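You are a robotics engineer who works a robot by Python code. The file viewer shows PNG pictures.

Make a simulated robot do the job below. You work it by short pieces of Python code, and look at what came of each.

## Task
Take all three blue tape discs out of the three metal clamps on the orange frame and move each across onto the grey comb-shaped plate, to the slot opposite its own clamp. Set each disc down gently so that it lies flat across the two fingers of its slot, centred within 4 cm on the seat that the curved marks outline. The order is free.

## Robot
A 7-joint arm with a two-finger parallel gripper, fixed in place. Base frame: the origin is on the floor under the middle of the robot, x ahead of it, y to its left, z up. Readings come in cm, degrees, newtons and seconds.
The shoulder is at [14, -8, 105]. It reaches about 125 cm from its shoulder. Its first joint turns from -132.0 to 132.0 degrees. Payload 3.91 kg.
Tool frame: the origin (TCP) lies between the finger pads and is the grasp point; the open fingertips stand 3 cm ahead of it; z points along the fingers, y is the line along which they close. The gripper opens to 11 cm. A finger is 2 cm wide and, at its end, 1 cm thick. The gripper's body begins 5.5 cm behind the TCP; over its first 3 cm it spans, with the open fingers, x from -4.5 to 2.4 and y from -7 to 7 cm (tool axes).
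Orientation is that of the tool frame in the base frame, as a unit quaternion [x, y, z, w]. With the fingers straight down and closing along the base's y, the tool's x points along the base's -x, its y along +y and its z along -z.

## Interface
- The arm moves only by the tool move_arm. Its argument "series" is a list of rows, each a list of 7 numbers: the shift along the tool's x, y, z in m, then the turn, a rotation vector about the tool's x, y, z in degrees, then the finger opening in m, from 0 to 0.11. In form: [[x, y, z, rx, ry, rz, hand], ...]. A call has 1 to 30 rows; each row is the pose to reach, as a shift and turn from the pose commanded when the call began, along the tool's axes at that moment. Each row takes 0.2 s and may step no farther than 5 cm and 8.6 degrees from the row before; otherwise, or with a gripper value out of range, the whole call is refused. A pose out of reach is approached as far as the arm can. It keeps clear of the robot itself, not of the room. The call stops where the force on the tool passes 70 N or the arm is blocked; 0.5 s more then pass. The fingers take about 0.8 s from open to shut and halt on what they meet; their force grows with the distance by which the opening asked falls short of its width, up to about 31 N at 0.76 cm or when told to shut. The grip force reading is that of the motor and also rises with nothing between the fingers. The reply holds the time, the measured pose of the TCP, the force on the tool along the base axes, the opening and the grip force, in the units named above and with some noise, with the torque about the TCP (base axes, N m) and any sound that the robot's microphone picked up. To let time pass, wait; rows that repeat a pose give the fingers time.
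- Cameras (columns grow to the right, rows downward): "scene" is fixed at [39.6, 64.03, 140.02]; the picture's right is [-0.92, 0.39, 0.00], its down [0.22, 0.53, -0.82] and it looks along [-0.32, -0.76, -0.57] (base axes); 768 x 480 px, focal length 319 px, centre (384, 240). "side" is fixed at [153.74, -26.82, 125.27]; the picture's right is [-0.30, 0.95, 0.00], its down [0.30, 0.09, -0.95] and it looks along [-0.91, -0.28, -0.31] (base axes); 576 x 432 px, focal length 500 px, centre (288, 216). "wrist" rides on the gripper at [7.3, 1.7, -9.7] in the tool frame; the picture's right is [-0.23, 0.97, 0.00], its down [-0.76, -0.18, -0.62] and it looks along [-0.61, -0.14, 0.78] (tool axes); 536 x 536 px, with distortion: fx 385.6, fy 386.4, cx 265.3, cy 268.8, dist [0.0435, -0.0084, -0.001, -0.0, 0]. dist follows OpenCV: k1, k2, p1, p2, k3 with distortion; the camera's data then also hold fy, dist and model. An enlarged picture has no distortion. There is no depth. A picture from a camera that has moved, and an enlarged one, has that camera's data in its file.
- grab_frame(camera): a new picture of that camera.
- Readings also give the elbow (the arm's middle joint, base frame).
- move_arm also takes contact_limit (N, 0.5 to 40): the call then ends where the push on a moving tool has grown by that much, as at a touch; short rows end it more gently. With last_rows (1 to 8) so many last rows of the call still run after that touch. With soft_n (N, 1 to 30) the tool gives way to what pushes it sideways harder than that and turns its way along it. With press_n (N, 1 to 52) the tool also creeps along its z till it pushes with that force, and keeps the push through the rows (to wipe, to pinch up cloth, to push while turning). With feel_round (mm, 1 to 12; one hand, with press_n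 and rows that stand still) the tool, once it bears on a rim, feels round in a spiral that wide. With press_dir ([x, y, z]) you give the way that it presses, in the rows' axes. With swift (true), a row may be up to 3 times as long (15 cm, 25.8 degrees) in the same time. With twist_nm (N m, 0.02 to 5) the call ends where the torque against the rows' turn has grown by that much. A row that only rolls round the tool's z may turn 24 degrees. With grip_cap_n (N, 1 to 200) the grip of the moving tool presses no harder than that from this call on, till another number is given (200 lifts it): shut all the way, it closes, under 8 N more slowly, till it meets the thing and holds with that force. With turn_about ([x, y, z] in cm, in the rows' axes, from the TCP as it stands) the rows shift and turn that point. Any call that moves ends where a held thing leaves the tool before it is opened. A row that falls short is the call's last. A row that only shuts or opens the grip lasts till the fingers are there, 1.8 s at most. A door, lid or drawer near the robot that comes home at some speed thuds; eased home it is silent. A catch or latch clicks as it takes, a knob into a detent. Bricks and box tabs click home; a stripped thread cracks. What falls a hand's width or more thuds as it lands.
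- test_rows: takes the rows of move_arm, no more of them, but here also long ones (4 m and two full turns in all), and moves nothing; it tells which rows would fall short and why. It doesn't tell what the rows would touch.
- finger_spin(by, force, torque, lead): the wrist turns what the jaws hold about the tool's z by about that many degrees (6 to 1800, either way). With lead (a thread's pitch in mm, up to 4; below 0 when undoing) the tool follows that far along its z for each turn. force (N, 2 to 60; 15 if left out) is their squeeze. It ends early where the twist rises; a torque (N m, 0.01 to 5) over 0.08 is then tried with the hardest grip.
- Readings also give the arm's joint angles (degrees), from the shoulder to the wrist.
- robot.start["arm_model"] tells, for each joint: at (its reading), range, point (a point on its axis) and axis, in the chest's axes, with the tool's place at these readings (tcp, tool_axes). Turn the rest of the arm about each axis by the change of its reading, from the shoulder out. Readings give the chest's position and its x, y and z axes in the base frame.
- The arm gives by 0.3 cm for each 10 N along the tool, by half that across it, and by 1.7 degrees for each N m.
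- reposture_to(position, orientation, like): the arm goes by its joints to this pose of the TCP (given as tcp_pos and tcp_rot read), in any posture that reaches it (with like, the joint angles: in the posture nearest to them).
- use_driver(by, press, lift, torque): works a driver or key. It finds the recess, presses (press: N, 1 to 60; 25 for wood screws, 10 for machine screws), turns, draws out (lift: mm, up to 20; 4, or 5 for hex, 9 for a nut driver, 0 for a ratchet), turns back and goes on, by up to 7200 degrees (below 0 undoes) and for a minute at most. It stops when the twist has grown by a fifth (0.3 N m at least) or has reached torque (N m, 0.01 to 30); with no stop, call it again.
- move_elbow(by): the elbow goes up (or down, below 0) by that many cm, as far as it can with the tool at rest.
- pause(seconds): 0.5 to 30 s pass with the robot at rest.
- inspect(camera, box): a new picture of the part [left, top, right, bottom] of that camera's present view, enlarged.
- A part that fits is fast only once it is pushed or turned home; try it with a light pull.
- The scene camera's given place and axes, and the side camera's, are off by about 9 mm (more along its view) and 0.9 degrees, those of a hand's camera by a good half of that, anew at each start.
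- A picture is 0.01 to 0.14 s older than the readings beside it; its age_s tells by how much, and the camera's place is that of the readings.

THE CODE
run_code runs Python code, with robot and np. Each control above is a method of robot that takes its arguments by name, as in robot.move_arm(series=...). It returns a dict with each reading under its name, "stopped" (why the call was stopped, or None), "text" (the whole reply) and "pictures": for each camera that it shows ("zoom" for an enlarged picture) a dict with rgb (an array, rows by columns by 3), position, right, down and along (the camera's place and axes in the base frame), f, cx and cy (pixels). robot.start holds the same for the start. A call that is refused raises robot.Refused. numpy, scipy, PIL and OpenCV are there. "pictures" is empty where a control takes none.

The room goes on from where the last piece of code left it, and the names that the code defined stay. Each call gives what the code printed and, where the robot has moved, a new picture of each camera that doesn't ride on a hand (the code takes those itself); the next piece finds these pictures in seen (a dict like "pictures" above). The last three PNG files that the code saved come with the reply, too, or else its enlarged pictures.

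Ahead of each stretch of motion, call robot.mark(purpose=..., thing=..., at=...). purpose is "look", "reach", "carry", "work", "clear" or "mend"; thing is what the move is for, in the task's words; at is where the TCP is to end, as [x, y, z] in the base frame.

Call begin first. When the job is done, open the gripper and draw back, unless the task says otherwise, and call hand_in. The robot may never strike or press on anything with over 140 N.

Request:
begin()

```text
The code runs in /workdir/runs/start0.
clock: 0.0
tcp_pos: [12.1, -53.63, 112.59]
tcp_rot: [0.0, 1.0, 0.0, 0.0]
ft_force: [0.8, 0.1, -0.8]
ft_torque: [0.02, -0.03, 0.03]
gripper_width: 10.99
grasp_force: 0.1
joint angles: [91.3, -1.8, -1.1, 128.3, 0.0, 53.5, -92.4]
elbow: [14.27, -11.08, 159.2]
chest position: [13.98, -0.09, 104.97]
chest axes: [[1.0, 0.0, 0.0], [0.0, 1.0, 0.0001], [0.0, -0.0001, 1.0]]
at 0 s; pictures: scene, side
```

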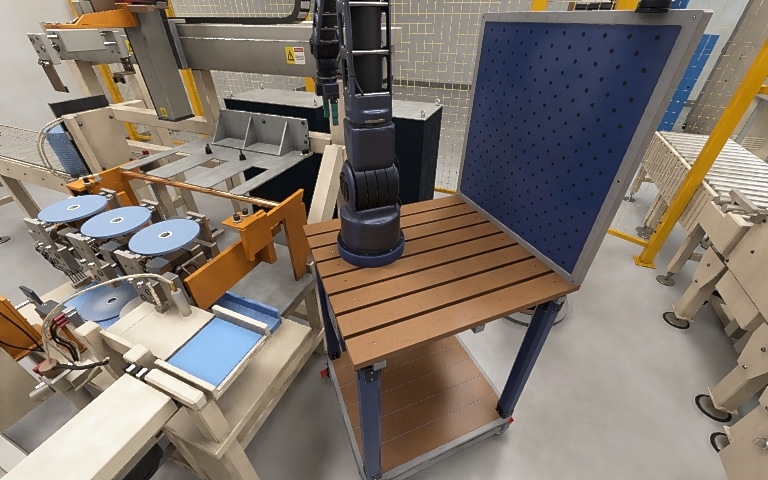

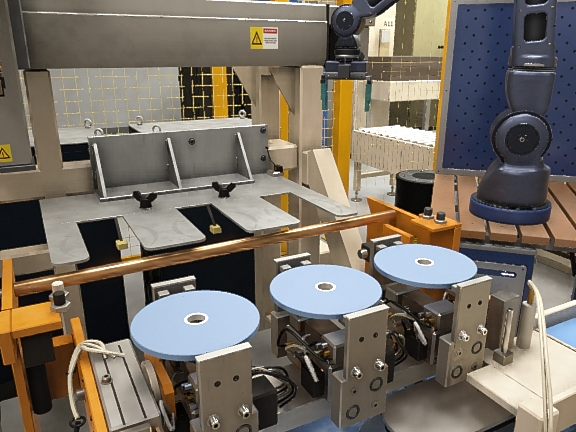

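```python
import json
print({k:(v if k!='pictures' else list(v.keys())) for k,v in robot.start.items()})
from PIL import Image
import cv2
def save(p,name):
    Image.fromarray(np.asarray(p['rgb']).astype(np.uint8)).save(name)
z1=robot.inspect(camera='side',box=[110,220,330,385])
z2=robot.inspect(camera='side',box=[280,210,500,375])
z3=robot.inspect(camera='side',box=[20,110,380,380])
print(z1['text'])
print({k:v for k,v in z1['pictures']['zoom'].items() if k!='rgb'}, z1['pictures']['zoom']['rgb'].shape)
```

```text
{'stopped': None, 'text': 'clock: 0.0\ntcp_pos: [12.1, -53.63, 112.59]\ntcp_rot: [0.0, 1.0, 0.0, 0.0]\nft_force: [0.8, 0.1, -0.8]\nft_torque: [0.02, -0.03, 0.03]\ngripper_width: 10.99\ngrasp_force: 0.1\njoint angles: [91.3, -1.8, -1.1, 128.3, 0.0, 53.5, -92.4]\nelbow: [14.27, -11.08, 159.2]\nchest position: [13.98, -0.09, 104.97]\nchest axes: [[1.0, 0.0, 0.0], [0.0, 1.0, 0.0001], [0.0, -0.0001, 1.0]]', 'clock': 0.0, 'tcp_pos': [12.1, -53.63, 112.59], 'tcp_rot': [0.0, 1.0, 0.0, 0.0], 'ft_force': [0.8, 0.1, -0.8], 'ft_torque': [0.02, -0.03, 0.03], 'gripper_width': 10.99, 'grasp_force': 0.1, 'joint angles': [91.3, -1.8, -1.1, 128.3, 0.0, 53.5, -92.4], 'elbow': [14.27, -11.08, 159.2], 'chest position': [13.98, -0.09, 104.97], 'chest axes': [[1.0, 0.0, 0.0], [0.0, 1.0, 0.0001], [0.0, -0.0001, 1.0]], 'pictures': ['scene', 'wrist', 'side'], 'arm_model': {'at': [91.31, -1.75, -1.09, 128.28, -0.05, 53.47, -92.38], 'range': [[-129.0, 129.0], [-84.0, 118.0], [-147.0, 147.0], [2.0, 147.0], [-164.0, 164.0], [-115.0, 115.0], [-172.0, 172.0]], 'point': [[0.0, -7.99, -16.98], [0.0, -7.99, 0.02], [0.01, -7.5, 16.24], [-0.15, -10.79, 54.21], [-0.8, -26.26, 48.28], [-1.93, -53.52, 28.08], [-1.93, -53.52, 21.08]], 'axis': [[0.0, -0.0001, -1.0], [0.9997, -0.0229, 0.0], [0.0007, 0.0306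, 0.9995], [0.9991, -0.0419, 0.0006], [-0.0333, -0.8029, -0.5952], [0.9991, -0.0415, 0.0], [0.0, -0.0001, -1.0]], 'slides': [False, False, False, False, False, False, False], 'tcp': [-1.93, -53.52, 7.58], 'tool_axes': [[-1.0, -0.0001, 0.0], [-0.0001, 1.0, -0.0001], [0.0, -0.0001, -1.0]]}}
2.62 times; it has an f, cx and cy of its own
{'position': array([153.74, -26.82, 125.27]), 'right': array([-0.298 ,  0.9546,  0.    ]), 'down': array([ 0.2977,  0.0929, -0.9501]), 'along': array([-0.907 , -0.2832, -0.3118]), 'f': 1310.4, 'cx': 466.0, 'cy': -10.5, 'age_s': 0.025} (432, 576, 3)
at 0 s; pictures: 002_zoom.png, 003_zoom.png, 004_zoom.png
```

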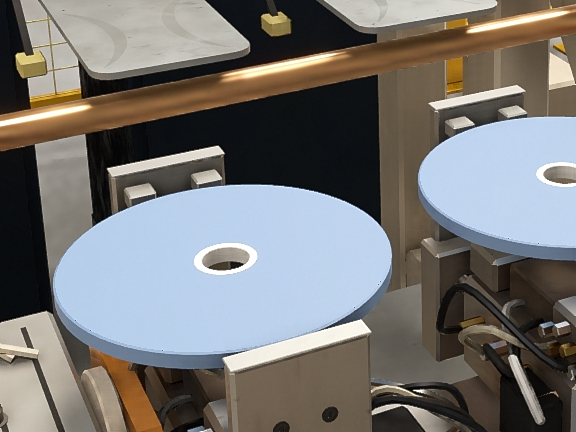

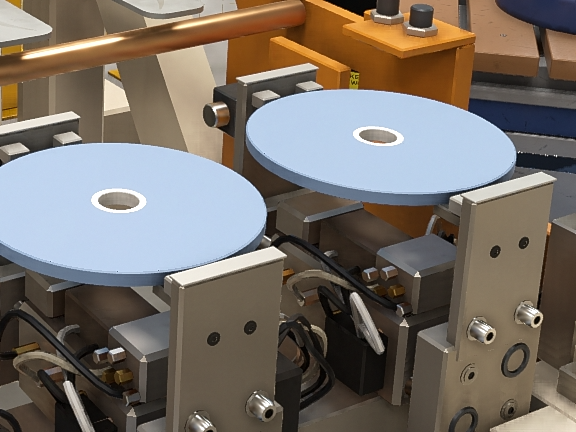

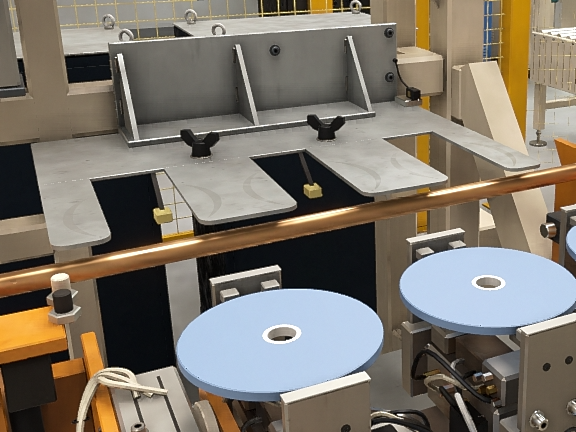

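```python
s1=robot.inspect(camera='scene',box=[20,165,230,296])
s2=robot.inspect(camera='scene',box=[110,100,320,231])
w=robot.grab_frame(camera='wrist')
save(s1['pictures']['zoom'],'a.png');save(s2['pictures']['zoom'],'b.png');save(w['pictures']['wrist'],'c.png')
for p in (s1['pictures']['zoom'],s2['pictures']['zoom'],w['pictures']['wrist']):
    print({k:v for k,v in p.items() if k!='rgb'}, p['rgb'].shape)
```

```text
{'position': array([ 39.6 ,  64.03, 140.02]), 'right': array([-0.9214,  0.3885,  0.    ]), 'down': array([ 0.2214,  0.5251, -0.8217]), 'along': array([-0.3193, -0.7572, -0.5699]), 'f': 1166.1, 'cx': 1331.2, 'cy': 274.7, 'age_s': 0.043} (480, 768, 3)
{'position': array([ 39.6 ,  64.03, 140.02]), 'right': array([-0.9214,  0.3885,  0.    ]), 'down': array([ 0.2214,  0.5251, -0.8217]), 'along': array([-0.3193, -0.7572, -0.5699]), 'f': 1166.1, 'cx': 1002.1, 'cy': 512.5, 'age_s': 0.043} (480, 768, 3)
{'position': array([  4.81, -51.68, 122.36]), 'right': array([0.2271, 0.9739, 0.0022]), 'down': array([ 0.7616, -0.179 ,  0.6229]), 'along': array([ 0.6071, -0.1398, -0.7823]), 'f': 385.6, 'cx': 265.3, 'cy': 268.8, 'fy': 386.4, 'dist': array([ 0.0435, -0.0084, -0.001 , -0.    ,  0.    ]), 'model': 'radial', 'age_s': 0.03} (536, 536, 3)
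at 0 s; pictures: a.png, b.png, c.png
```

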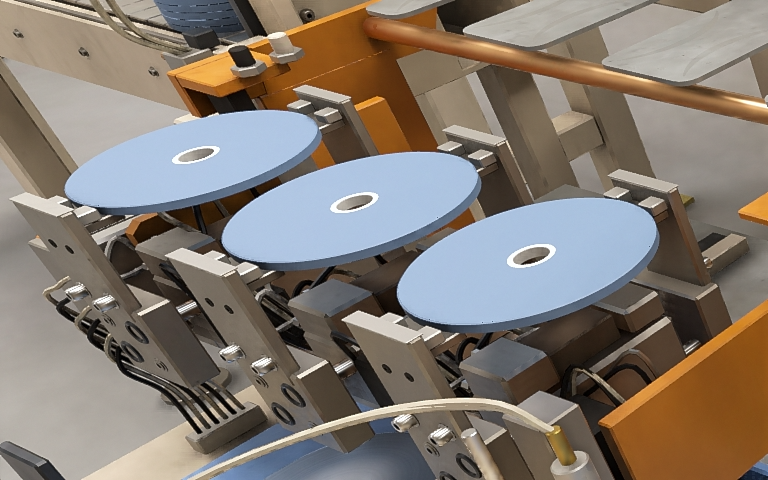

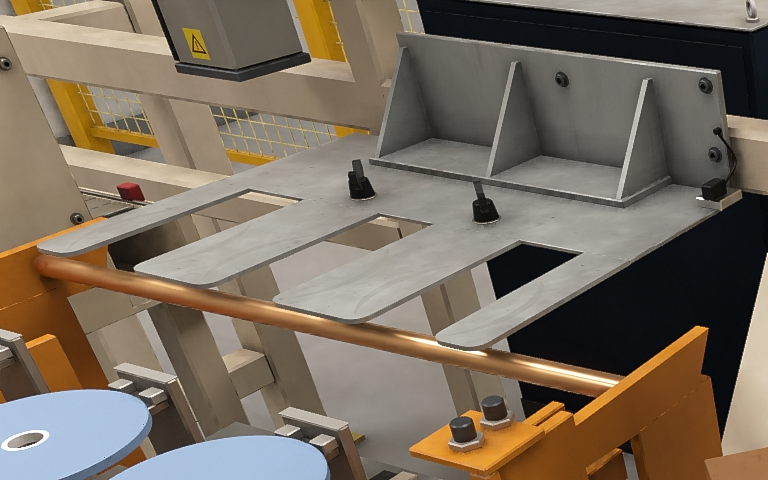

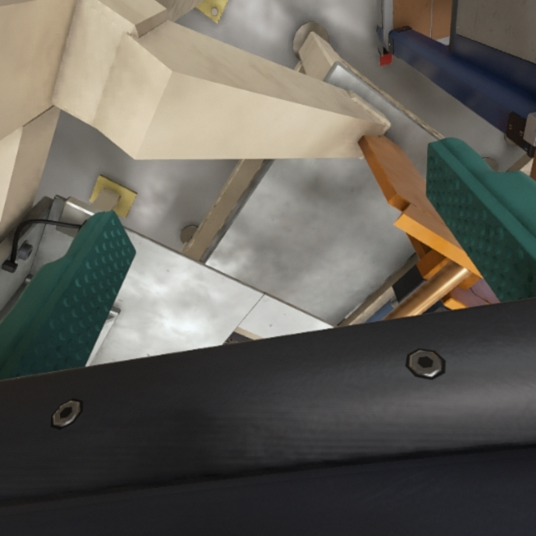

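```python
def ray(p,u,v):
    if 'dist' in p and p.get('dist') is not None:
        K=np.array([[p['f'],0,p['cx']],[0,p.get('fy',p['f']),p['cy']],[0,0,1]])
        x,y=cv2.undistortPoints(np.array([[[u,v]]],float),K,np.array(p['dist'],float))[0,0]
    else:
        x=(u-p['cx'])/p['f'];y=(v-p['cy'])/p['f']
    d=np.array(p['right'])*x+np.array(p['down'])*y+np.array(p['along'])
    return np.array(p['position'],float),d/np.linalg.norm(d)
def tri(*obs):
    A=np.zeros((3,3));b=np.zeros(3);rs=[]
    for p,u,v in obs:
        o,d=ray(p,u,v);M=np.eye(3)-np.outer(d,d);A+=M;b+=M@o;rs.append((o,M))
    X=np.linalg.solve(A,b)
    return X.round(2),[round(float(np.linalg.norm(M@(X-o))),2) for o,M in rs]
def onz(p,u,v,z):
    o,d=ray(p,u,v);return o+d*(z-o[2])/d[2]
def proj(p,X):
    X=np.atleast_2d(np.array(X,float))-np.array(p['position'])
    c=np.stack([X@p['right'],X@p['down'],X@p['along']],1)
    if p.get('dist') is not None:
        K=np.array([[p['f'],0,p['cx']],[0,p.get('fy',p['f']),p['cy']],[0,0,1]])
        return cv2.projectPoints(c,np.zeros(3),np.zeros(3),K,np.array(p['dist'],float))[0][:,0]
    return np.stack([c[:,0]/c[:,2]*p['f']+p['cx'],c[:,1]/c[:,2]*p['f']+p['cy']],1)
Z1,Z2,Z3=[z['pictures']['zoom'] for z in (z1,z2,z3)]
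S1,S2=s1['pictures']['zoom'],s2['pictures']['zoom']
print('far disc',tri((Z1,226,259),(S1,196,155)))
print('mid disc',tri((Z2,118.5,200.5),(S1,354.5,202.5)))
print('near disc',tri((Z2,378,135.5),(S1,531.5,255.5)))
print('wingnut1',tri((Z3,201,153),(S2,361,195)))
print('wingnut2',tri((Z3,327,137),(S2,486,219)))
# slot root corners
print('slot1 root',tri((Z3,90,179),(S2,250,189)),tri((Z3,164,169),(S2,303,200)))
print('slot2 root',tri((Z3,249,157),(S2,380,214)),tri((Z3,305,149),(S2,433,224)))
print('slot3 root',tri((Z3,385,137),(S2,521,240)),tri((Z3,433,131),(S2,583,253)))
```

```text
far disc (array([ 97.02, -58.46,  89.46]), [0.54, 0.54])
mid disc (array([ 81.98, -43.11,  89.66]), [0.46, 0.46])
near disc (array([ 67.43, -28.33,  89.82]), [0.39, 0.39])
wingnut1 (array([ 57.37, -91.62,  91.46]), [0.17, 0.17])
wingnut2 (array([ 44.  , -77.71,  91.39]), [0.14, 0.14])
slot1 root (array([  70.15, -100.64,   90.87]), [0.32, 0.32]) (array([ 63.85, -93.46,  91.  ]), [0.31, 0.31])
slot2 root (array([ 55.33, -85.02,  90.96]), [0.28, 0.28]) (array([ 49.67, -78.79,  91.11]), [0.27, 0.27])
slot3 root (array([ 40.8 , -69.32,  91.33]), [0.23, 0.23]) (array([ 34.93, -63.27,  91.21]), [0.19, 0.19])
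at 0 s; pictures: none, as the robot has not moved
```

```python
a=robot.inspect(camera='side',box=[148,283,244,355])['pictures']['zoom']
b=robot.inspect(camera='side',box=[285,30,405,120])['pictures']['zoom']
c=robot.inspect(camera='scene',box=[260,40,400,128])['pictures']['zoom']
save(a,'a.png');save(b,'b.png');save(c,'c.png')
Za,Zb,Zc=a,b,c
for P,pts,z in ((Z1,[(53,283),(392,245),(194,260),(258,257),(202,260),(250,258)],89.5),(Z2,[(246,125),(516,148),(352,135),(404,136),(358,135),(397,136)],89.8)):
    q=[onz(P,u,v,z) for u,v in pts]
    print([np.linalg.norm(q[i]-q[i+1]).round(2) for i in (0,2,4)])
```

```text
[np.float64(17.87), np.float64(3.41), np.float64(2.56)]
[np.float64(17.72), np.float64(3.49), np.float64(2.61)]
at 0 s; pictures: a.png, b.png, c.png
```

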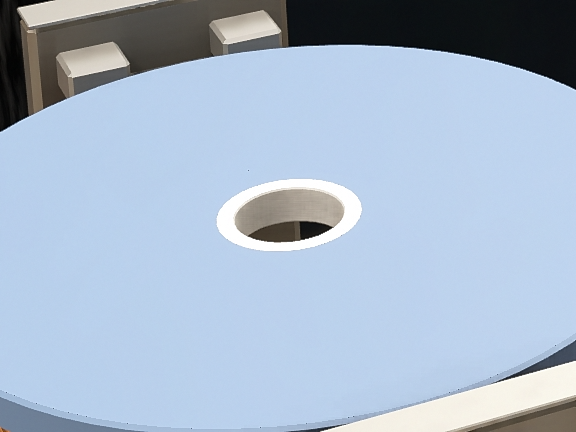

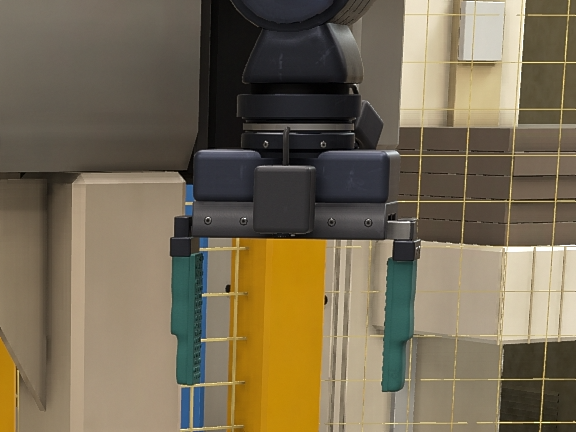

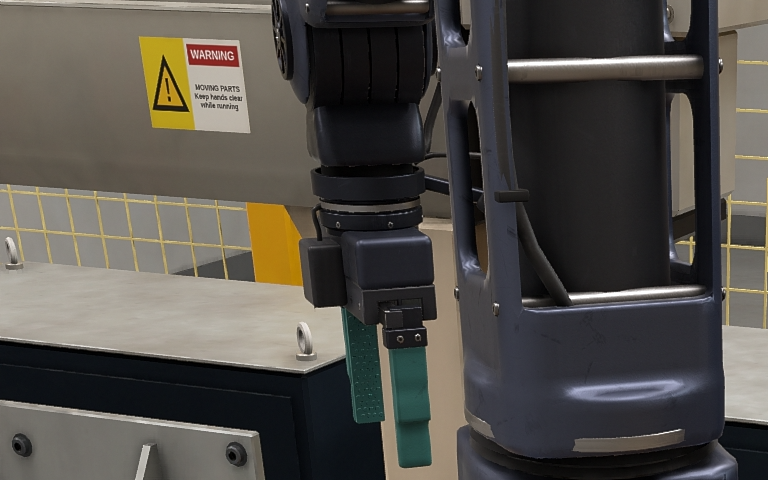

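```python
U=np.array([0.714,0.700,0]);U/=np.linalg.norm(U);V=np.array([U[1],-U[0],0])
O=np.array([82.0,-43.1,0])
def uv(X): X=np.array(X,float)-O; return np.array([X@U,X@V,X[2]]).round(2)
def W(u,v,z): return O+U*u+V*v+np.array([0,0,z])
def rect(p,z,ur,vr,res=12):
    us=np.arange(ur[0],ur[1],1/res);vs=np.arange(vr[1],vr[0],-1/res)
    VV,UU=np.meshgrid(vs,us)
    X=O+UU[...,None]*U+VV[...,None]*V+np.array([0,0,z])
    px=proj(p,X.reshape(-1,3)).reshape(*UU.shape,2).astype(np.float32)
    return cv2.remap(np.asarray(p['rgb']).astype(np.uint8),px[...,0],px[...,1],cv2.INTER_CUBIC)
P1=robot.inspect(camera='side',box=[30,170,210,305])['pictures']['zoom']
P2=robot.inspect(camera='side',box=[185,145,365,280])['pictures']['zoom']
P3=robot.inspect(camera='scene',box=[115,120,285,226])['pictures']['zoom']
r1=rect(P1,91.1,(-62,-18),(-36,36));r2=rect(P2,91.1,(-62,-18),(-36,36));r3=rect(P3,91.1,(-62,-18),(-36,36))
r=np.where(r1.sum(2,keepdims=True)>0,r1,r2)
def enh(r,lo,hi): return np.clip((r.astype(float)-lo)*255/(hi-lo),0,255).astype(np.uint8)
Image.fromarray(np.vstack([enh(r,120,210),enh(r3,110,190)])).save('c.png')
save(P1,'a.png');save(P2,'b.png')
for X in ([97.02,-58.46,89.46],[67.43,-28.33,89.82],[70.15,-100.64,90.87],[63.85,-93.46,91],[55.33,-85.02,90.96],[49.67,-78.79,91.11],[40.8,-69.32,91.33],[34.93,-63.27,91.21]): print(uv(X))
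```

```text
[-3.000e-02  2.148e+01  8.946e+01]
[-6.000e-02 -2.075e+01  8.982e+01]
[-48.74  32.79  90.87]
[-48.22  23.25  91.  ]
[-48.39  11.26  90.96]
[-48.07   2.85  91.11]
[-47.78 -10.12  91.33]
[-47.73 -18.55  91.21]
at 0 s; pictures: c.png, a.png, b.png
```

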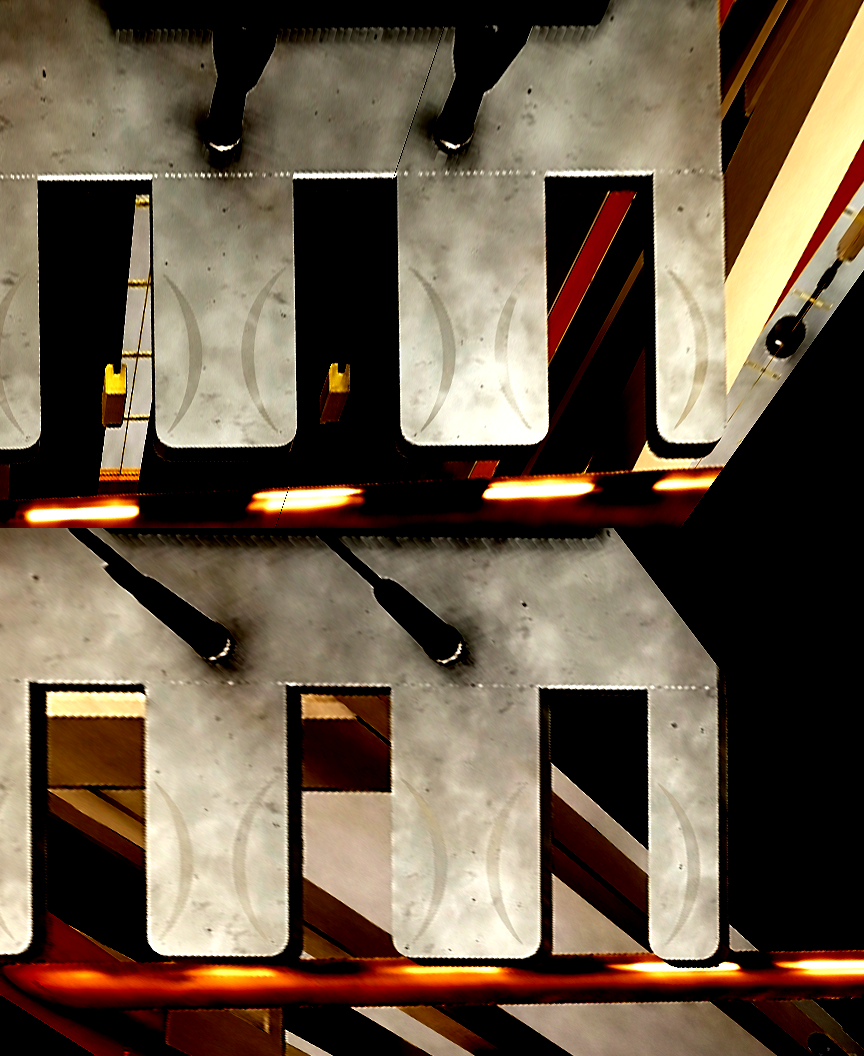

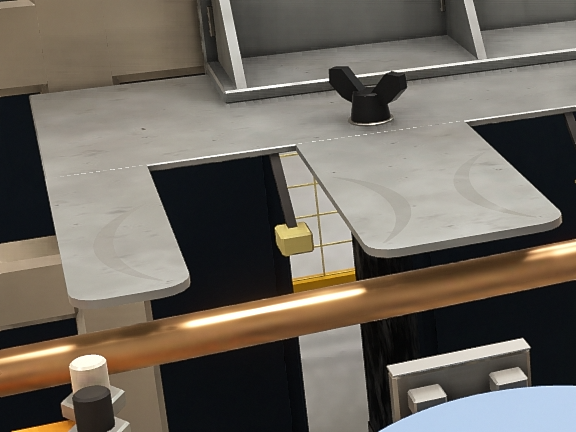

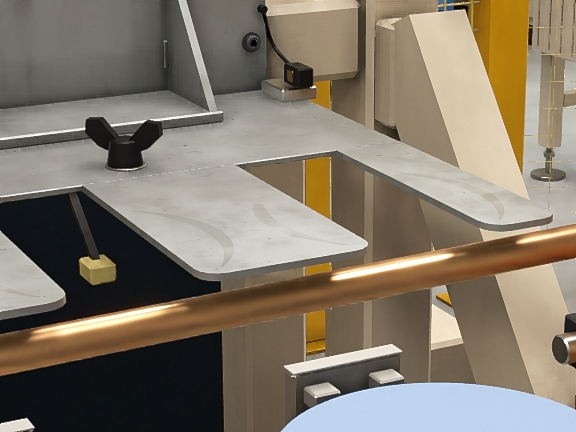

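```python
np.set_printoptions(suppress=True,precision=2)
G1=robot.inspect(camera='side',box=[0,0,260,195])['pictures']['zoom']
G2=robot.inspect(camera='scene',box=[20,0,340,200])['pictures']['zoom']
save(G1,'a.png');save(G2,'b.png')
SC=robot.start['pictures']['scene'];SD=robot.start['pictures']['side']
X,e=tri((SD,264,38),(Zc,194,85));print('label',X,e,uv(X))
X,e=tri((SD,15,289),(S2,42,264));print('bar end',X,e,uv(X))
X,e=tri((Zb,392,390),(Zc,414,466));print('tip +y',X,e)
X,e=tri((Zb,186,383),(Zc,369,421));print('tip -y',X,e)
```

```text
label [ 16.69 -76.49 128.75] [0.1, 0.1] [-70.01 -21.88 128.75]
bar end [ 92.5  -95.94  86.41] [0.47, 0.47] [-29.49  45.08  86.41]
tip +y [ 10.68 -48.3  109.35] [0.02, 0.02]
tip -y [ 10.41 -60.75 109.31] [0.03, 0.03]
at 0 s; pictures: a.png, b.png
```

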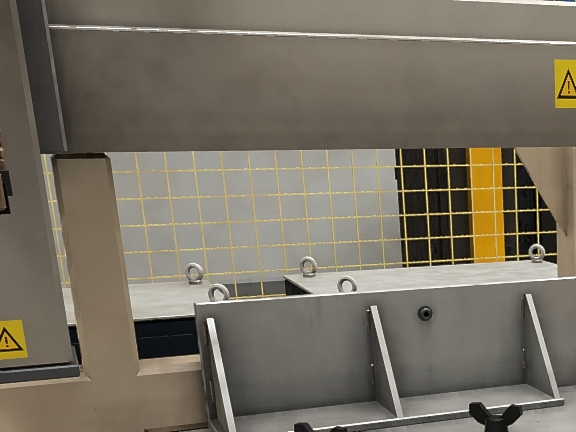

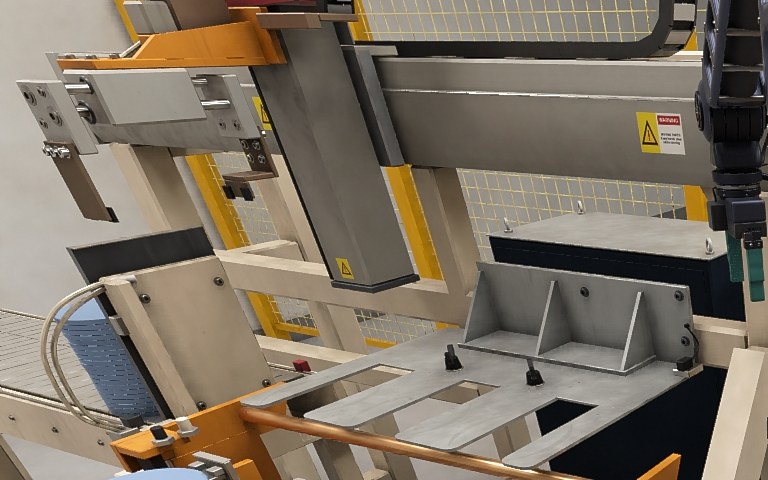

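```python
for n,a_,b_ in (('col label',(8,339),(345,268)),('col corner',(79,376),(419,280)),('carriage corner',(66,151),(404,165)),('gantry jaw',(10,212),(252,200)),('backplate top L',(194,304),(477,262))):
    X,e=tri((G1,*a_),(G2,*b_));print(n,X,e,uv(X))
from scipy.spatial.transform import Rotation as Rot, Slerp
R0=Rot.from_quat([0,1,0,0])
def Ryaw(deg): return Rot.from_euler('z',deg,degrees=True)*R0
cmd={'p':np.array(robot.start['tcp_pos'],float),'R':R0,'g':11.0}
def row(p,R,g,base=None):
    b=base or cmd
    return list(b['R'].inv().apply(np.array(p,float)-b['p'])/100)+list((b['R'].inv()*R).as_rotvec(degrees=True))+[float(np.clip(g/100,0,0.11))]
for yaw in (-45,0,45,135):
    rows=[row([40,-45,110],Ryaw(yaw/2),9),row([68.5,-27.7,91],Ryaw(yaw),9),row([98,-58,91],Ryaw(yaw),9),row([98,-58,100],Ryaw(yaw),9),row(W(-32.5,28.5,100),Ryaw(yaw),9),row(W(-32.5,28.5,93),Ryaw(yaw),9)]
    print(yaw,robot.test_rows(series=rows)['text'])
print(W(-32.5,28.5,93))
```

```text
col label [  72.54 -114.56  105.31] [0.18, 0.18] [-56.78  44.4  105.31]
col corner [  61.48 -117.95  100.2 ] [1.29, 1.29] [-67.05  39.08 100.2 ]
carriage corner [  57.77 -118.44  121.69] [0.03, 0.03] [-70.05  36.84 121.69]
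gantry jaw [  80.04 -103.93  118.36] [0.69, 0.69] [-43.98  42.06 118.36]
backplate top L [  49.69 -111.63  105.12] [0.08, 0.08] [-71.05  26.32 105.12]
-45 every row is in reach
0 every row is in reach
45 every row is in reach
135 every row is in reach
[ 78.74 -86.2   93.  ]
at 0 s; pictures: scene, side
```

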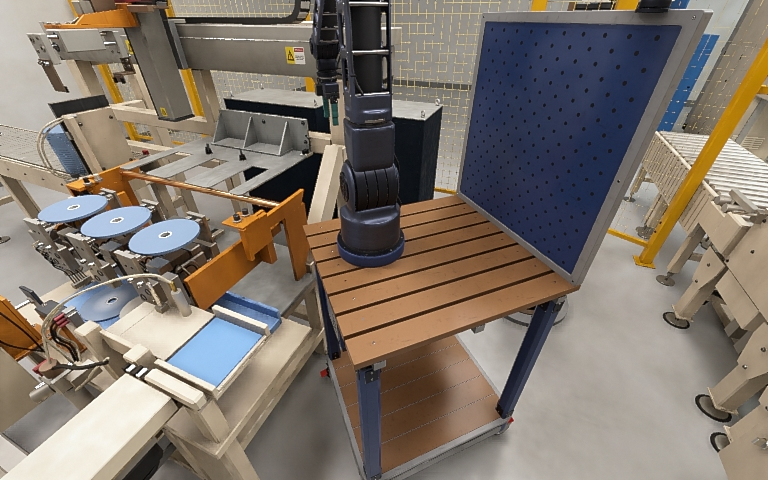

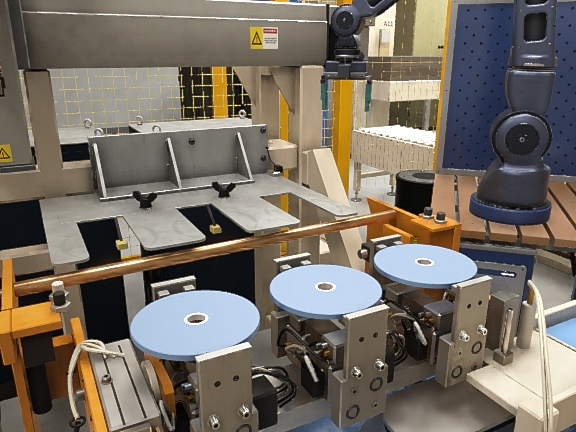

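```python
J1=robot.inspect(camera='side',box=[350,222,446,294])['pictures']['zoom']
J2=robot.inspect(camera='scene',box=[100,200,228,280])['pictures']['zoom']
J3=robot.inspect(camera='side',box=[410,245,506,317])['pictures']['zoom']
save(J1,'a.png');save(J2,'b.png');save(J3,'c.png')
```

```text
at 0 s; pictures: a.png, b.png, c.png
```

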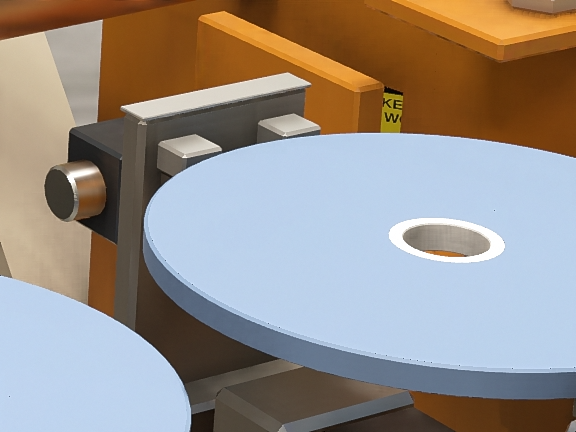

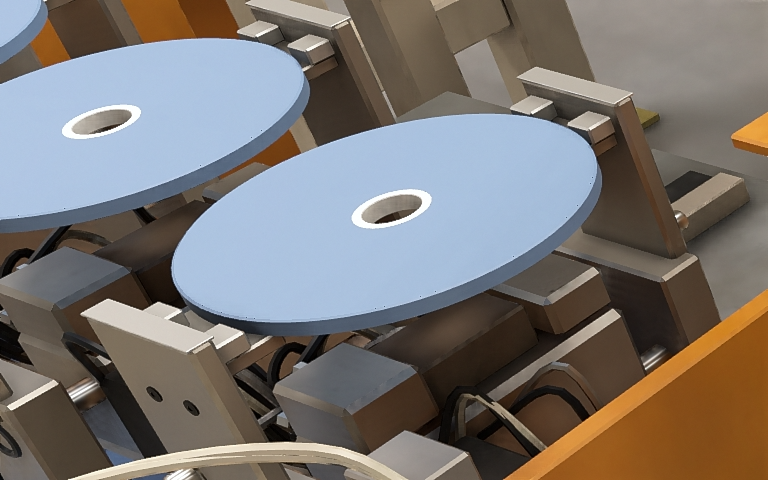

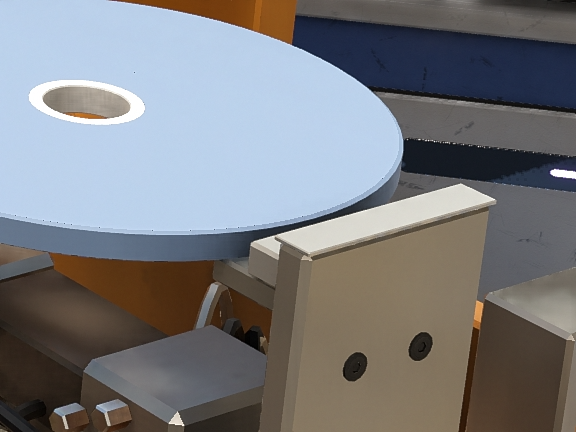

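```python
F1=robot.inspect(camera='wrist',box=[0,195,190,385])['pictures']['zoom']
F2=robot.inspect(camera='wrist',box=[356,125,536,305])['pictures']['zoom']
def overlay(p,pts,col=(255,0,0),img=None,r=2):
    im=np.asarray(p['rgb']).astype(np.uint8).copy() if img is None else img
    for u,v in proj(p,pts):
        if abs(u)<5000 and abs(v)<5000: cv2.circle(im,(int(round(u*16)),int(round(v*16))),int(r*16),col,-1,cv2.LINE_AA,4)
    return im
def tipc(sgn,w,z=3): return np.array([[x,sgn*(w/2+t),z] for x in(-1,1) for t in (0,1)])
p0=np.array(robot.start['tcp_pos'])
for F,s,n in((F1,-1,'a.png'),(F2,1,'b.png')):
    pts=p0+R0.apply(np.vstack([tipc(s,10.99,z) for z in (3,)]))
    im=overlay(F,pts)
    im=overlay(F,p0+R0.apply(np.vstack([tipc(s,10.99,z) for z in (2,1,0,-1)])),(255,255,0),im)
    Image.fromarray(im).save(n)
    print({k:v for k,v in F.items() if k!='rgb'}, proj(F,pts))
```

```text
{'position': array([  4.81, -51.68, 122.36]), 'right': array([0.23, 0.97, 0.  ]), 'down': array([ 0.76, -0.18,  0.62]), 'along': array([ 0.61, -0.14, -0.78]), 'f': 1095.0, 'cx': 744.2, 'cy': 208.2, 'age_s': 0.03} [[376.37 187.2 ]
 [313.73 199.47]
 [312.8   73.16]
 [245.67  87.49]]
{'position': array([  4.81, -51.68, 122.36]), 'right': array([0.23, 0.97, 0.  ]), 'down': array([ 0.76, -0.18,  0.62]), 'along': array([ 0.61, -0.14, -0.78]), 'f': 1159.7, 'cx': -266.9, 'cy': 427.6, 'age_s': 0.03} [[156.76 245.96]
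 [239.38 229.77]
 [155.83  96.71]
 [246.05  77.44]]
at 0 s; pictures: a.png, b.png
```

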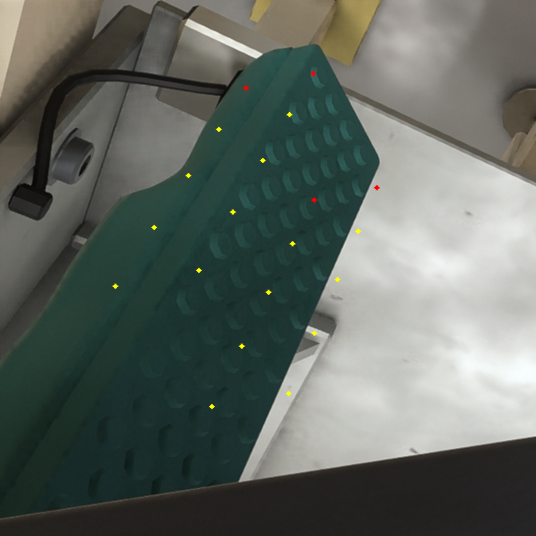

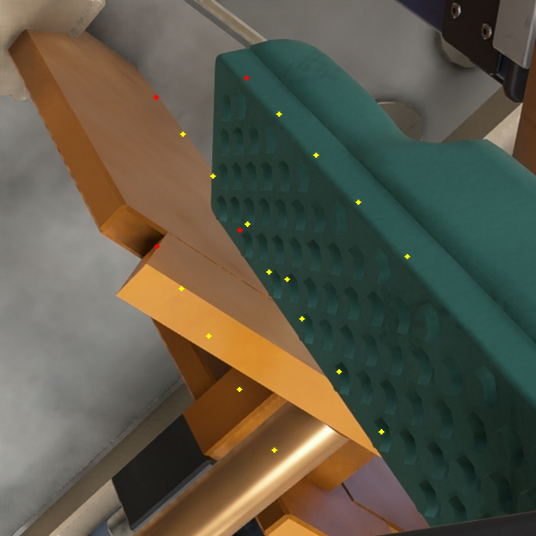

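```python
def bez(P,n=400):
    P=np.array(P,float);t=np.linspace(0,1,n)[:,None]
    from math import comb
    k=len(P)-1
    return sum(comb(k,i)*(1-t)**(k-i)*t**i*P[i] for i in range(k+1))
def plan(path,R1,g1,vmax=4.2,rwin=(0,1),gwin=(0,1),nmin=3):
    path=np.array(path,float)
    s=np.r_[0,np.cumsum(np.linalg.norm(np.diff(path,axis=0),axis=1))];L=s[-1]
    sl=Slerp([0,1],Rot.concatenate([cmd['R'],R1]))
    sm=lambda x:(lambda y:y*y*(3-2*y))(np.clip(x,0,1))
    for n in range(nmin,31):
        t=np.arange(1,n+1)/n;f=sm(t)
        ps=np.stack([np.interp(f*L,s,path[:,i]) for i in range(3)],1)
        Rs=sl(sm((t-rwin[0])/(rwin[1]-rwin[0])))
        gs=cmd['g']+(g1-cmd['g'])*np.clip((t-gwin[0])/(gwin[1]-gwin[0]),0,1)
        dp=np.linalg.norm(np.diff(np.vstack([cmd['p'],ps]),axis=0),axis=1).max()
        allR=Rot.concatenate([cmd['R'],Rs]);dr=np.degrees((allR[:-1].inv()*allR[1:]).magnitude()).max()
        if dp<=vmax and dr<=7.5: break
    return ps,Rs,gs
log=[]
def run(ps,Rs,gs,**kw):
    rows=[row(ps[i],Rs[i],gs[i]) for i in range(len(ps))]
    r=robot.move_arm(series=[[float(x) for x in q] for q in rows],**kw)
    if r['stopped']:
        cmd.update(p=np.array(r['tcp_pos'],float),R=Rot.from_quat(r['tcp_rot']),g=float(gs[-1]))
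    else:
        cmd.update(p=np.array(ps[-1],float),R=Rs[len(ps)-1],g=float(gs[-1]))
    log.append(r);print(len(rows),'rows; cmd',cmd['p']);print(r['text']);return r
def wshot():
    r=robot.grab_frame(camera='wrist');return r['pictures']['wrist']
tgt=np.array([68.5,-22.8,103.0])
ps,Rs,gs=plan(bez([cmd['p'],[42,-50,113],[66,-27,112],tgt]),R0,9.0,vmax=4.6,gwin=(0.2,0.4))
print(robot.test_rows(series=[row(ps[i],Rs[i],gs[i]) for i in range(len(ps))])['text'])
robot.mark(purpose='reach',thing='blue tape disc in the near clamp',at=[68.5,-22.8,91.3])
r=run(ps,Rs,gs)
print(r['pictures'].keys())
WA=wshot();rA=r;save(WA,'a.png')
print({k:v for k,v in WA.items() if k!='rgb'})
```

```text
every row is in reach
23 rows; cmd [ 68.5 -22.8 103. ]
clock: 5.2
tcp_pos: [68.56, -22.59, 102.87]
tcp_rot: [0.002, 1.0, 0.002, 0.0]
ft_force: [0.7, 0.2, -0.1]
ft_torque: [-0.01, 0.0, 0.04]
gripper_width: 9.08
grasp_force: 0.0
joint angles: [43.9, 17.6, 33.3, 120.5, -13.4, 45.5, -2.2]
elbow: [30.22, -19.96, 155.28]
joints allow a turn about the tool's z of: [190.0, -220.0]
chest position: [13.99, -0.09, 104.97]
chest axes: [[1.0, 0.0, -0.0001], [0.0, 1.0, 0.0001], [0.0001, -0.0001, 1.0]]
dict_keys([])
{'position': array([ 61.34, -20.73, 112.64]), 'right': array([0.23, 0.97, 0.  ]), 'down': array([ 0.76, -0.18,  0.62]), 'along': array([ 0.61, -0.14, -0.78]), 'f': 385.6, 'cx': 265.3, 'cy': 268.8, 'fy': 386.4, 'dist': array([ 0.04, -0.01, -0.  , -0.  ,  0.  ]), 'model': 'radial', 'age_s': 0.017}
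at 5 s; pictures: scene, side, a.png
```

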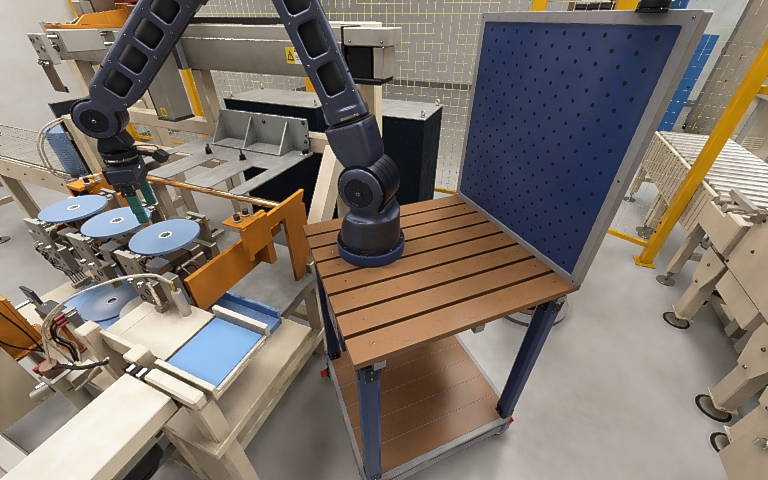

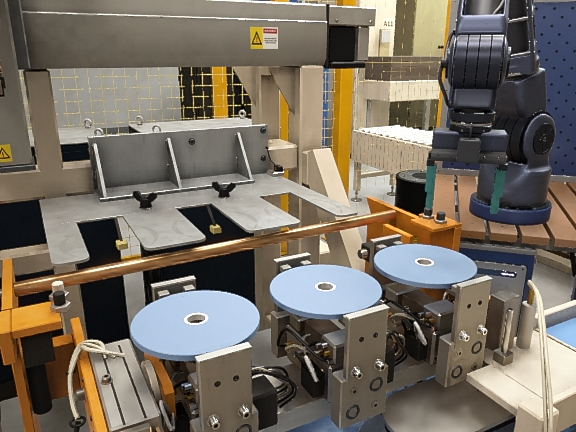

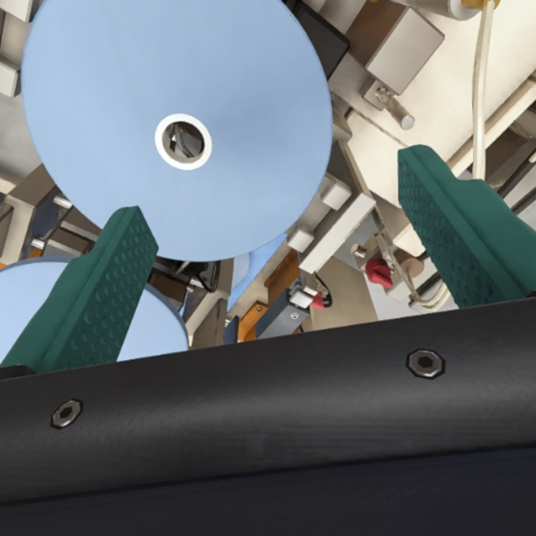

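```python
def zoom(cam,box): return robot.inspect(camera=cam,box=[int(x) for x in box])['pictures']['zoom']
HA=zoom('wrist',[138,96,228,186])
FA1=zoom('wrist',[85,185,185,285]);FA2=zoom('wrist',[375,125,475,225])
SA=zoom('side',[380,160,540,280]);CA=zoom('scene',[90,175,218,255])
Image.fromarray(np.hstack([HA['rgb'],FA1['rgb'],FA2['rgb']]).astype(np.uint8)).save('a.png')
Image.fromarray(np.asarray(SA['rgb']).astype(np.uint8)).resize((1152,864),Image.BICUBIC).save('b.png');save(CA,'c.png')
```

```text
at 5 s; pictures: a.png, b.png, c.png
```

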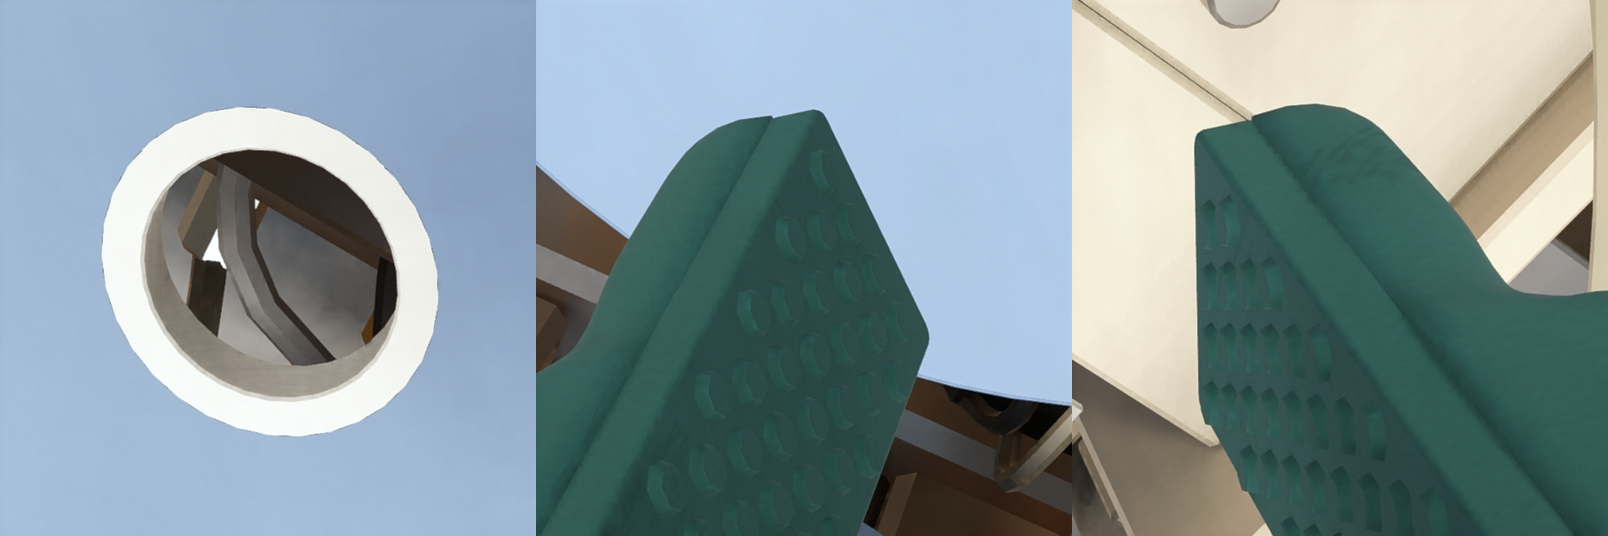

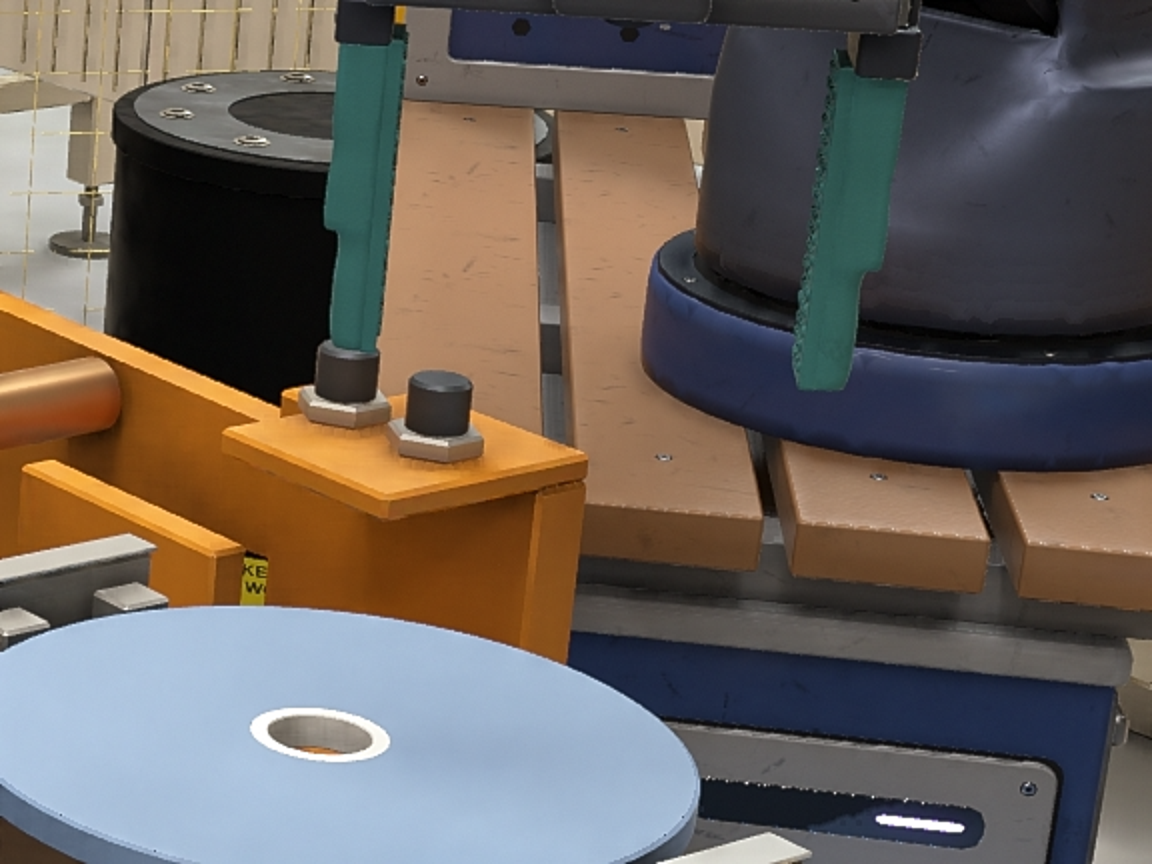

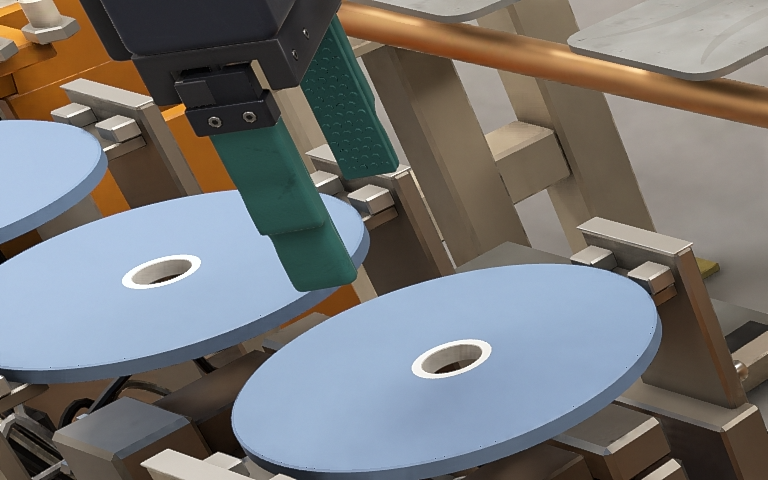

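```python
from scipy.optimize import least_squares
from scipy.ndimage import map_coordinates, gaussian_filter
def edge_pts(p,c,rmin,rmax,n=72,sign=1,asp=None):
    # radial search for the step in blueness (sign=1: non-blue inside, blue outside)
    im=np.asarray(p['rgb']).astype(float);bl=gaussian_filter(im[...,2]-im[...,0],0.7);lum=gaussian_filter(im[...,0],0.7)
    out=[]
    for a in np.linspace(0,2*np.pi,n,endpoint=False):
        r=np.arange(rmin,rmax,0.25);x=c[0]+r*np.cos(a);y=c[1]+r*np.sin(a)*(asp or 1)
        ok=(x>1)&(y>1)&(x<im.shape[1]-2)&(y<im.shape[0]-2);x,y=x[ok],y[ok]
        if len(x)<30: continue
        b=map_coordinates(bl,[y,x],order=1);l=map_coordinates(lum,[y,x],order=1)
        if sign>0:
            idx=np.where((l>218)&(b<22))[0]
            if not len(idx) or idx[-1]>len(x)-14: continue
            i=idx[-1]
        else:
            idx=np.where((b<25)|(l<110))[0]
            if not len(idx) or idx[0]>len(x)-14 or idx[0]<14: continue
            i=idx[0]
            q=im[int(y[i+12]),int(x[i+12])]
            if q[1]-q[0]>25: continue
        g=np.abs(np.gradient(l));lo=max(i-8,0);j=lo+np.argmax(g[lo:i+9]);out.append((x[j],y[j]))
    return np.array(out)
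ringHA=edge_pts(HA,(270,272),100,210)
rimWA=edge_pts(WA,(180,110),100,190,sign=-1)
rings=[('wrist',HA,0,ringHA,1.5),('side',J1,0,edge_pts(J1,(447,240),35,85,asp=0.4),1.5),('side',Z2,1,edge_pts(Z2,(118.5,200.5),15,45,asp=0.47),1.0),('side',Za,2,edge_pts(Za,(289,215),40,110,asp=0.5),1.5),
 ('scene',J2,0,edge_pts(J2,(391,209),20,70,asp=0.5),1.5),('scene',J2,1,edge_pts(J2,(101,122),20,70,asp=0.45),1.5),('scene',S1,2,edge_pts(S1,(196,155),10,45,asp=0.42),1.0)]
rims=[('wrist',WA,0,rimWA,1.0)]
def pose(r): return np.array(r['tcp_pos'],float),Rot.from_quat(r['tcp_rot'])
# finger corner observations: cam, picture, pose, opening, finger sign, x sign, pixel, sigma
st=robot.start
fing=[('wrist',F1,pose(st),11,-1,1,(316,41),2),('wrist',F1,pose(st),11,-1,-1,(381,161),2),('wrist',F2,pose(st),11,1,1,(215,54),2),('wrist',F2,pose(st),11,1,-1,(211,210),3),
('wrist',FA1,pose(rA),9.05,-1,1,(284,108),4),('wrist',FA1,pose(rA),9.05,-1,-1,(395,338),4),('wrist',FA2,pose(rA),9.05,1,1,(122,131),4),('wrist',FA2,pose(rA),9.05,1,-1,(127,415),6),
('side',SA,pose(rA),9.05,1,-1,(398.5,194.5),1.5),('side',SA,pose(rA),9.05,-1,-1,(188,176),1.5),
('scene',CA,pose(rA),9.05,-1,-1,(343,180),2),('scene',CA,pose(rA),9.05,-1,1,(398,171),2),
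('side',Zb,pose(st),11,1,-1,(383,392),2),('side',Zb,pose(st),11,-1,-1,(194,385),2),('scene',Zc,pose(st),11,-1,-1,(356,423),2),('scene',Zc,pose(st),11,-1,1,(385,421),2)]
pairs=[((Z3,201,153),(S2,361,195)),((Z3,327,137),(S2,486,219)),((P1,148,165),(S2,250,189)),((P1,297,143),(S2,303,200)),((P1,466,121),(S2,380,214)),((P2,83,184),(S2,433,224)),((P2,238,164),(S2,521,240)),((P2,336,150),(S2,583,253)),((SD,264,38),(Zc,194,85))]
CI={'wrist':0,'side':1,'scene':2}
def corr(p,cam,x):
    e=x[6*CI[cam]:6*CI[cam]+6];M=np.stack([p['right'],p['down'],p['along']],1)
    q=dict(p);q['position']=np.array(p['position'])+M@e[:3]
    M2=M@Rot.from_rotvec(e[3:],degrees=True).as_matrix();q['right'],q['down'],q['along']=M2.T
    return q
def onz_many(p,px,z):
    px=np.array(px,float)
    if p.get('dist') is not None:
        K=np.array([[p['f'],0,p['cx']],[0,p.get('fy',p['f']),p['cy']],[0,0,1]])
        xy=cv2.undistortPoints(px[:,None,:],K,np.array(p['dist'],float))[:,0]
    else: xy=(px-[p['cx'],p['cy']])/p['f']
    d=xy[:,:1]*p['right']+xy[:,1:]*p['down']+p['along']
    return p['position']+d*((z-p['position'][2])/d[:,2:])
def circ_res(q,px,C,rad):
    X=onz_many(q,px,C[2]);d=X-C;Y=C+d/np.linalg.norm(d,axis=1,keepdims=True)*rad
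    t=np.cross([0,0,1],d/np.linalg.norm(d,axis=1,keepdims=True));a=proj(q,Y);tt=proj(q,Y+0.01*t)-a;tt/=np.linalg.norm(tt,axis=1,keepdims=True)
    e=px-a;return e[:,0]*tt[:,1]-e[:,1]*tt[:,0]
def resid(x,verbose=False):
    out=[];C=[np.r_[x[18+2*i:20+2*i],x[24]] for i in range(3)];rr,rd,hw,tz,io=x[25:30]
    for lst,rad in((rings,rr),(rims,rd)):
      for cam,p,i,px,s in lst:
        e=circ_res(corr(p,cam,x),px,C[i],rad);out.append(e/s*np.sqrt(12/len(e)))
        if verbose: print(cam,i,len(e),e.mean().round(2),e.std().round(2))
    for cam,p,(pp,RR),w,sg,xs,px,s in fing:
        e=proj(corr(p,cam,x),pp+RR.apply([xs*hw,sg*(w/2+io),tz]))[0]-px;out.append(e/s)
        if verbose: print('f',cam,e)
    for a_,b_ in pairs:
        o1,d1=ray(corr(a_[0],'side',x),*a_[1:]);o2,d2=ray(corr(b_[0],'scene',x),*b_[1:]);n=np.cross(d1,d2);out.append([(o1-o2)@n/np.linalg.norm(n)/0.2])
    out.append(x[:18]/np.array([.3,.3,.5,.4,.4,.4]+[.6,.6,1,.6,.6,.6]*2));out.append([(hw-1)/0.05,(tz-3)/0.1,io/0.08])
    return np.concatenate(out)
x0=np.r_[np.zeros(18),68.5,-27.7,83,-42.5,98,-58,90,1.7,8.9,1,3,0]
sol=least_squares(resid,x0,loss='soft_l1');xs=sol.x;resid(xs,True)
sd=np.sqrt(np.diag(np.linalg.inv(sol.jac.T@sol.jac)))
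print(xs[:18].reshape(3,6));print(xs[18:]);print(sd[18:])
```

```text
wrist 0 72 0.12 0.43
side 0 72 -0.07 0.29
side 1 72 -0.11 0.24
side 2 72 -0.19 0.28
scene 0 72 -0.03 0.37
scene 1 72 -0.09 0.35
scene 2 72 -0.2 0.42
wrist 0 48 -0.94 4.56
f wrist [-3.12  6.42]
f wrist [-2.77  6.16]
f wrist [-8.06  1.93]
f wrist [-7.47  4.28]
f wrist [ 8.06 -6.98]
f wrist [11.2  -3.69]
f wrist [  6.12 -10.54]
f wrist [  6.87 -12.49]
f side [ 1.38 -0.01]
f side [0.8  1.25]
f scene [ 2.03 -0.92]
f scene [-0.62  0.04]
f side [ 0.05 -1.25]
f side [-0.66 -0.4 ]
f scene [0.56 0.72]
f scene [-0.1   0.01]
[[-0.27  0.34  0.42  0.13 -0.03 -0.06]
 [ 0.03  0.29 -0.42  0.09  0.12  0.08]
 [ 0.25  0.42 -1.35 -0.03 -0.48 -0.49]]
[ 68.93 -27.78  83.67 -42.32  98.83 -57.22  89.86   1.66   8.79   1.
   2.99   0.12]
[0.05 0.05 0.11 0.12 0.17 0.22 0.11 0.01 0.05 0.02 0.1  0.04]
at 5 s; pictures: none, as the robot has not moved
```

```python
np.set_printoptions(suppress=True,precision=3)
for p,r_ in ((st['pictures']['wrist'],st),(F1,st),(F2,st),(WA,rA),(HA,rA),(FA1,rA),(FA2,rA)):
    pp,RR=pose(r_);print(p['position'],RR.inv().apply(p['position']-pp),RR.inv().apply(p['right']),RR.inv().apply(p['along']))
g=robot.grab_frame(camera='wrist');print(g['text'],g.keys())
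im=np.asarray(WA['rgb']).astype(np.uint8).copy()
for u,v in rimWA: cv2.circle(im,(int(round(u)),int(round(v))),1,(255,0,0),-1)
Image.fromarray(im).resize((1072,1072)).save('a.png')
```

```text
[  4.81 -51.68 122.36] [ 7.29  1.95 -9.77] [-0.227  0.974 -0.002] [-0.607 -0.14   0.782]
[  4.81 -51.68 122.36] [ 7.29  1.95 -9.77] [-0.227  0.974 -0.002] [-0.607 -0.14   0.782]
[  4.81 -51.68 122.36] [ 7.29  1.95 -9.77] [-0.227  0.974 -0.002] [-0.607 -0.14   0.782]
[ 61.34 -20.73 112.64] [ 7.227  1.87  -9.763] [-0.227  0.974  0.002] [-0.607 -0.143  0.781]
[ 61.34 -20.73 112.64] [ 7.227  1.87  -9.763] [-0.227  0.974  0.002] [-0.607 -0.143  0.781]
[ 61.34 -20.73 112.64] [ 7.227  1.87  -9.763] [-0.227  0.974  0.002] [-0.607 -0.143  0.781]
[ 61.34 -20.73 112.64] [ 7.227  1.87  -9.763] [-0.227  0.974  0.002] [-0.607 -0.143  0.781]
taken dict_keys(['stopped', 'text', 'taken', 'pictures'])
at 5 s; pictures: a.png
```

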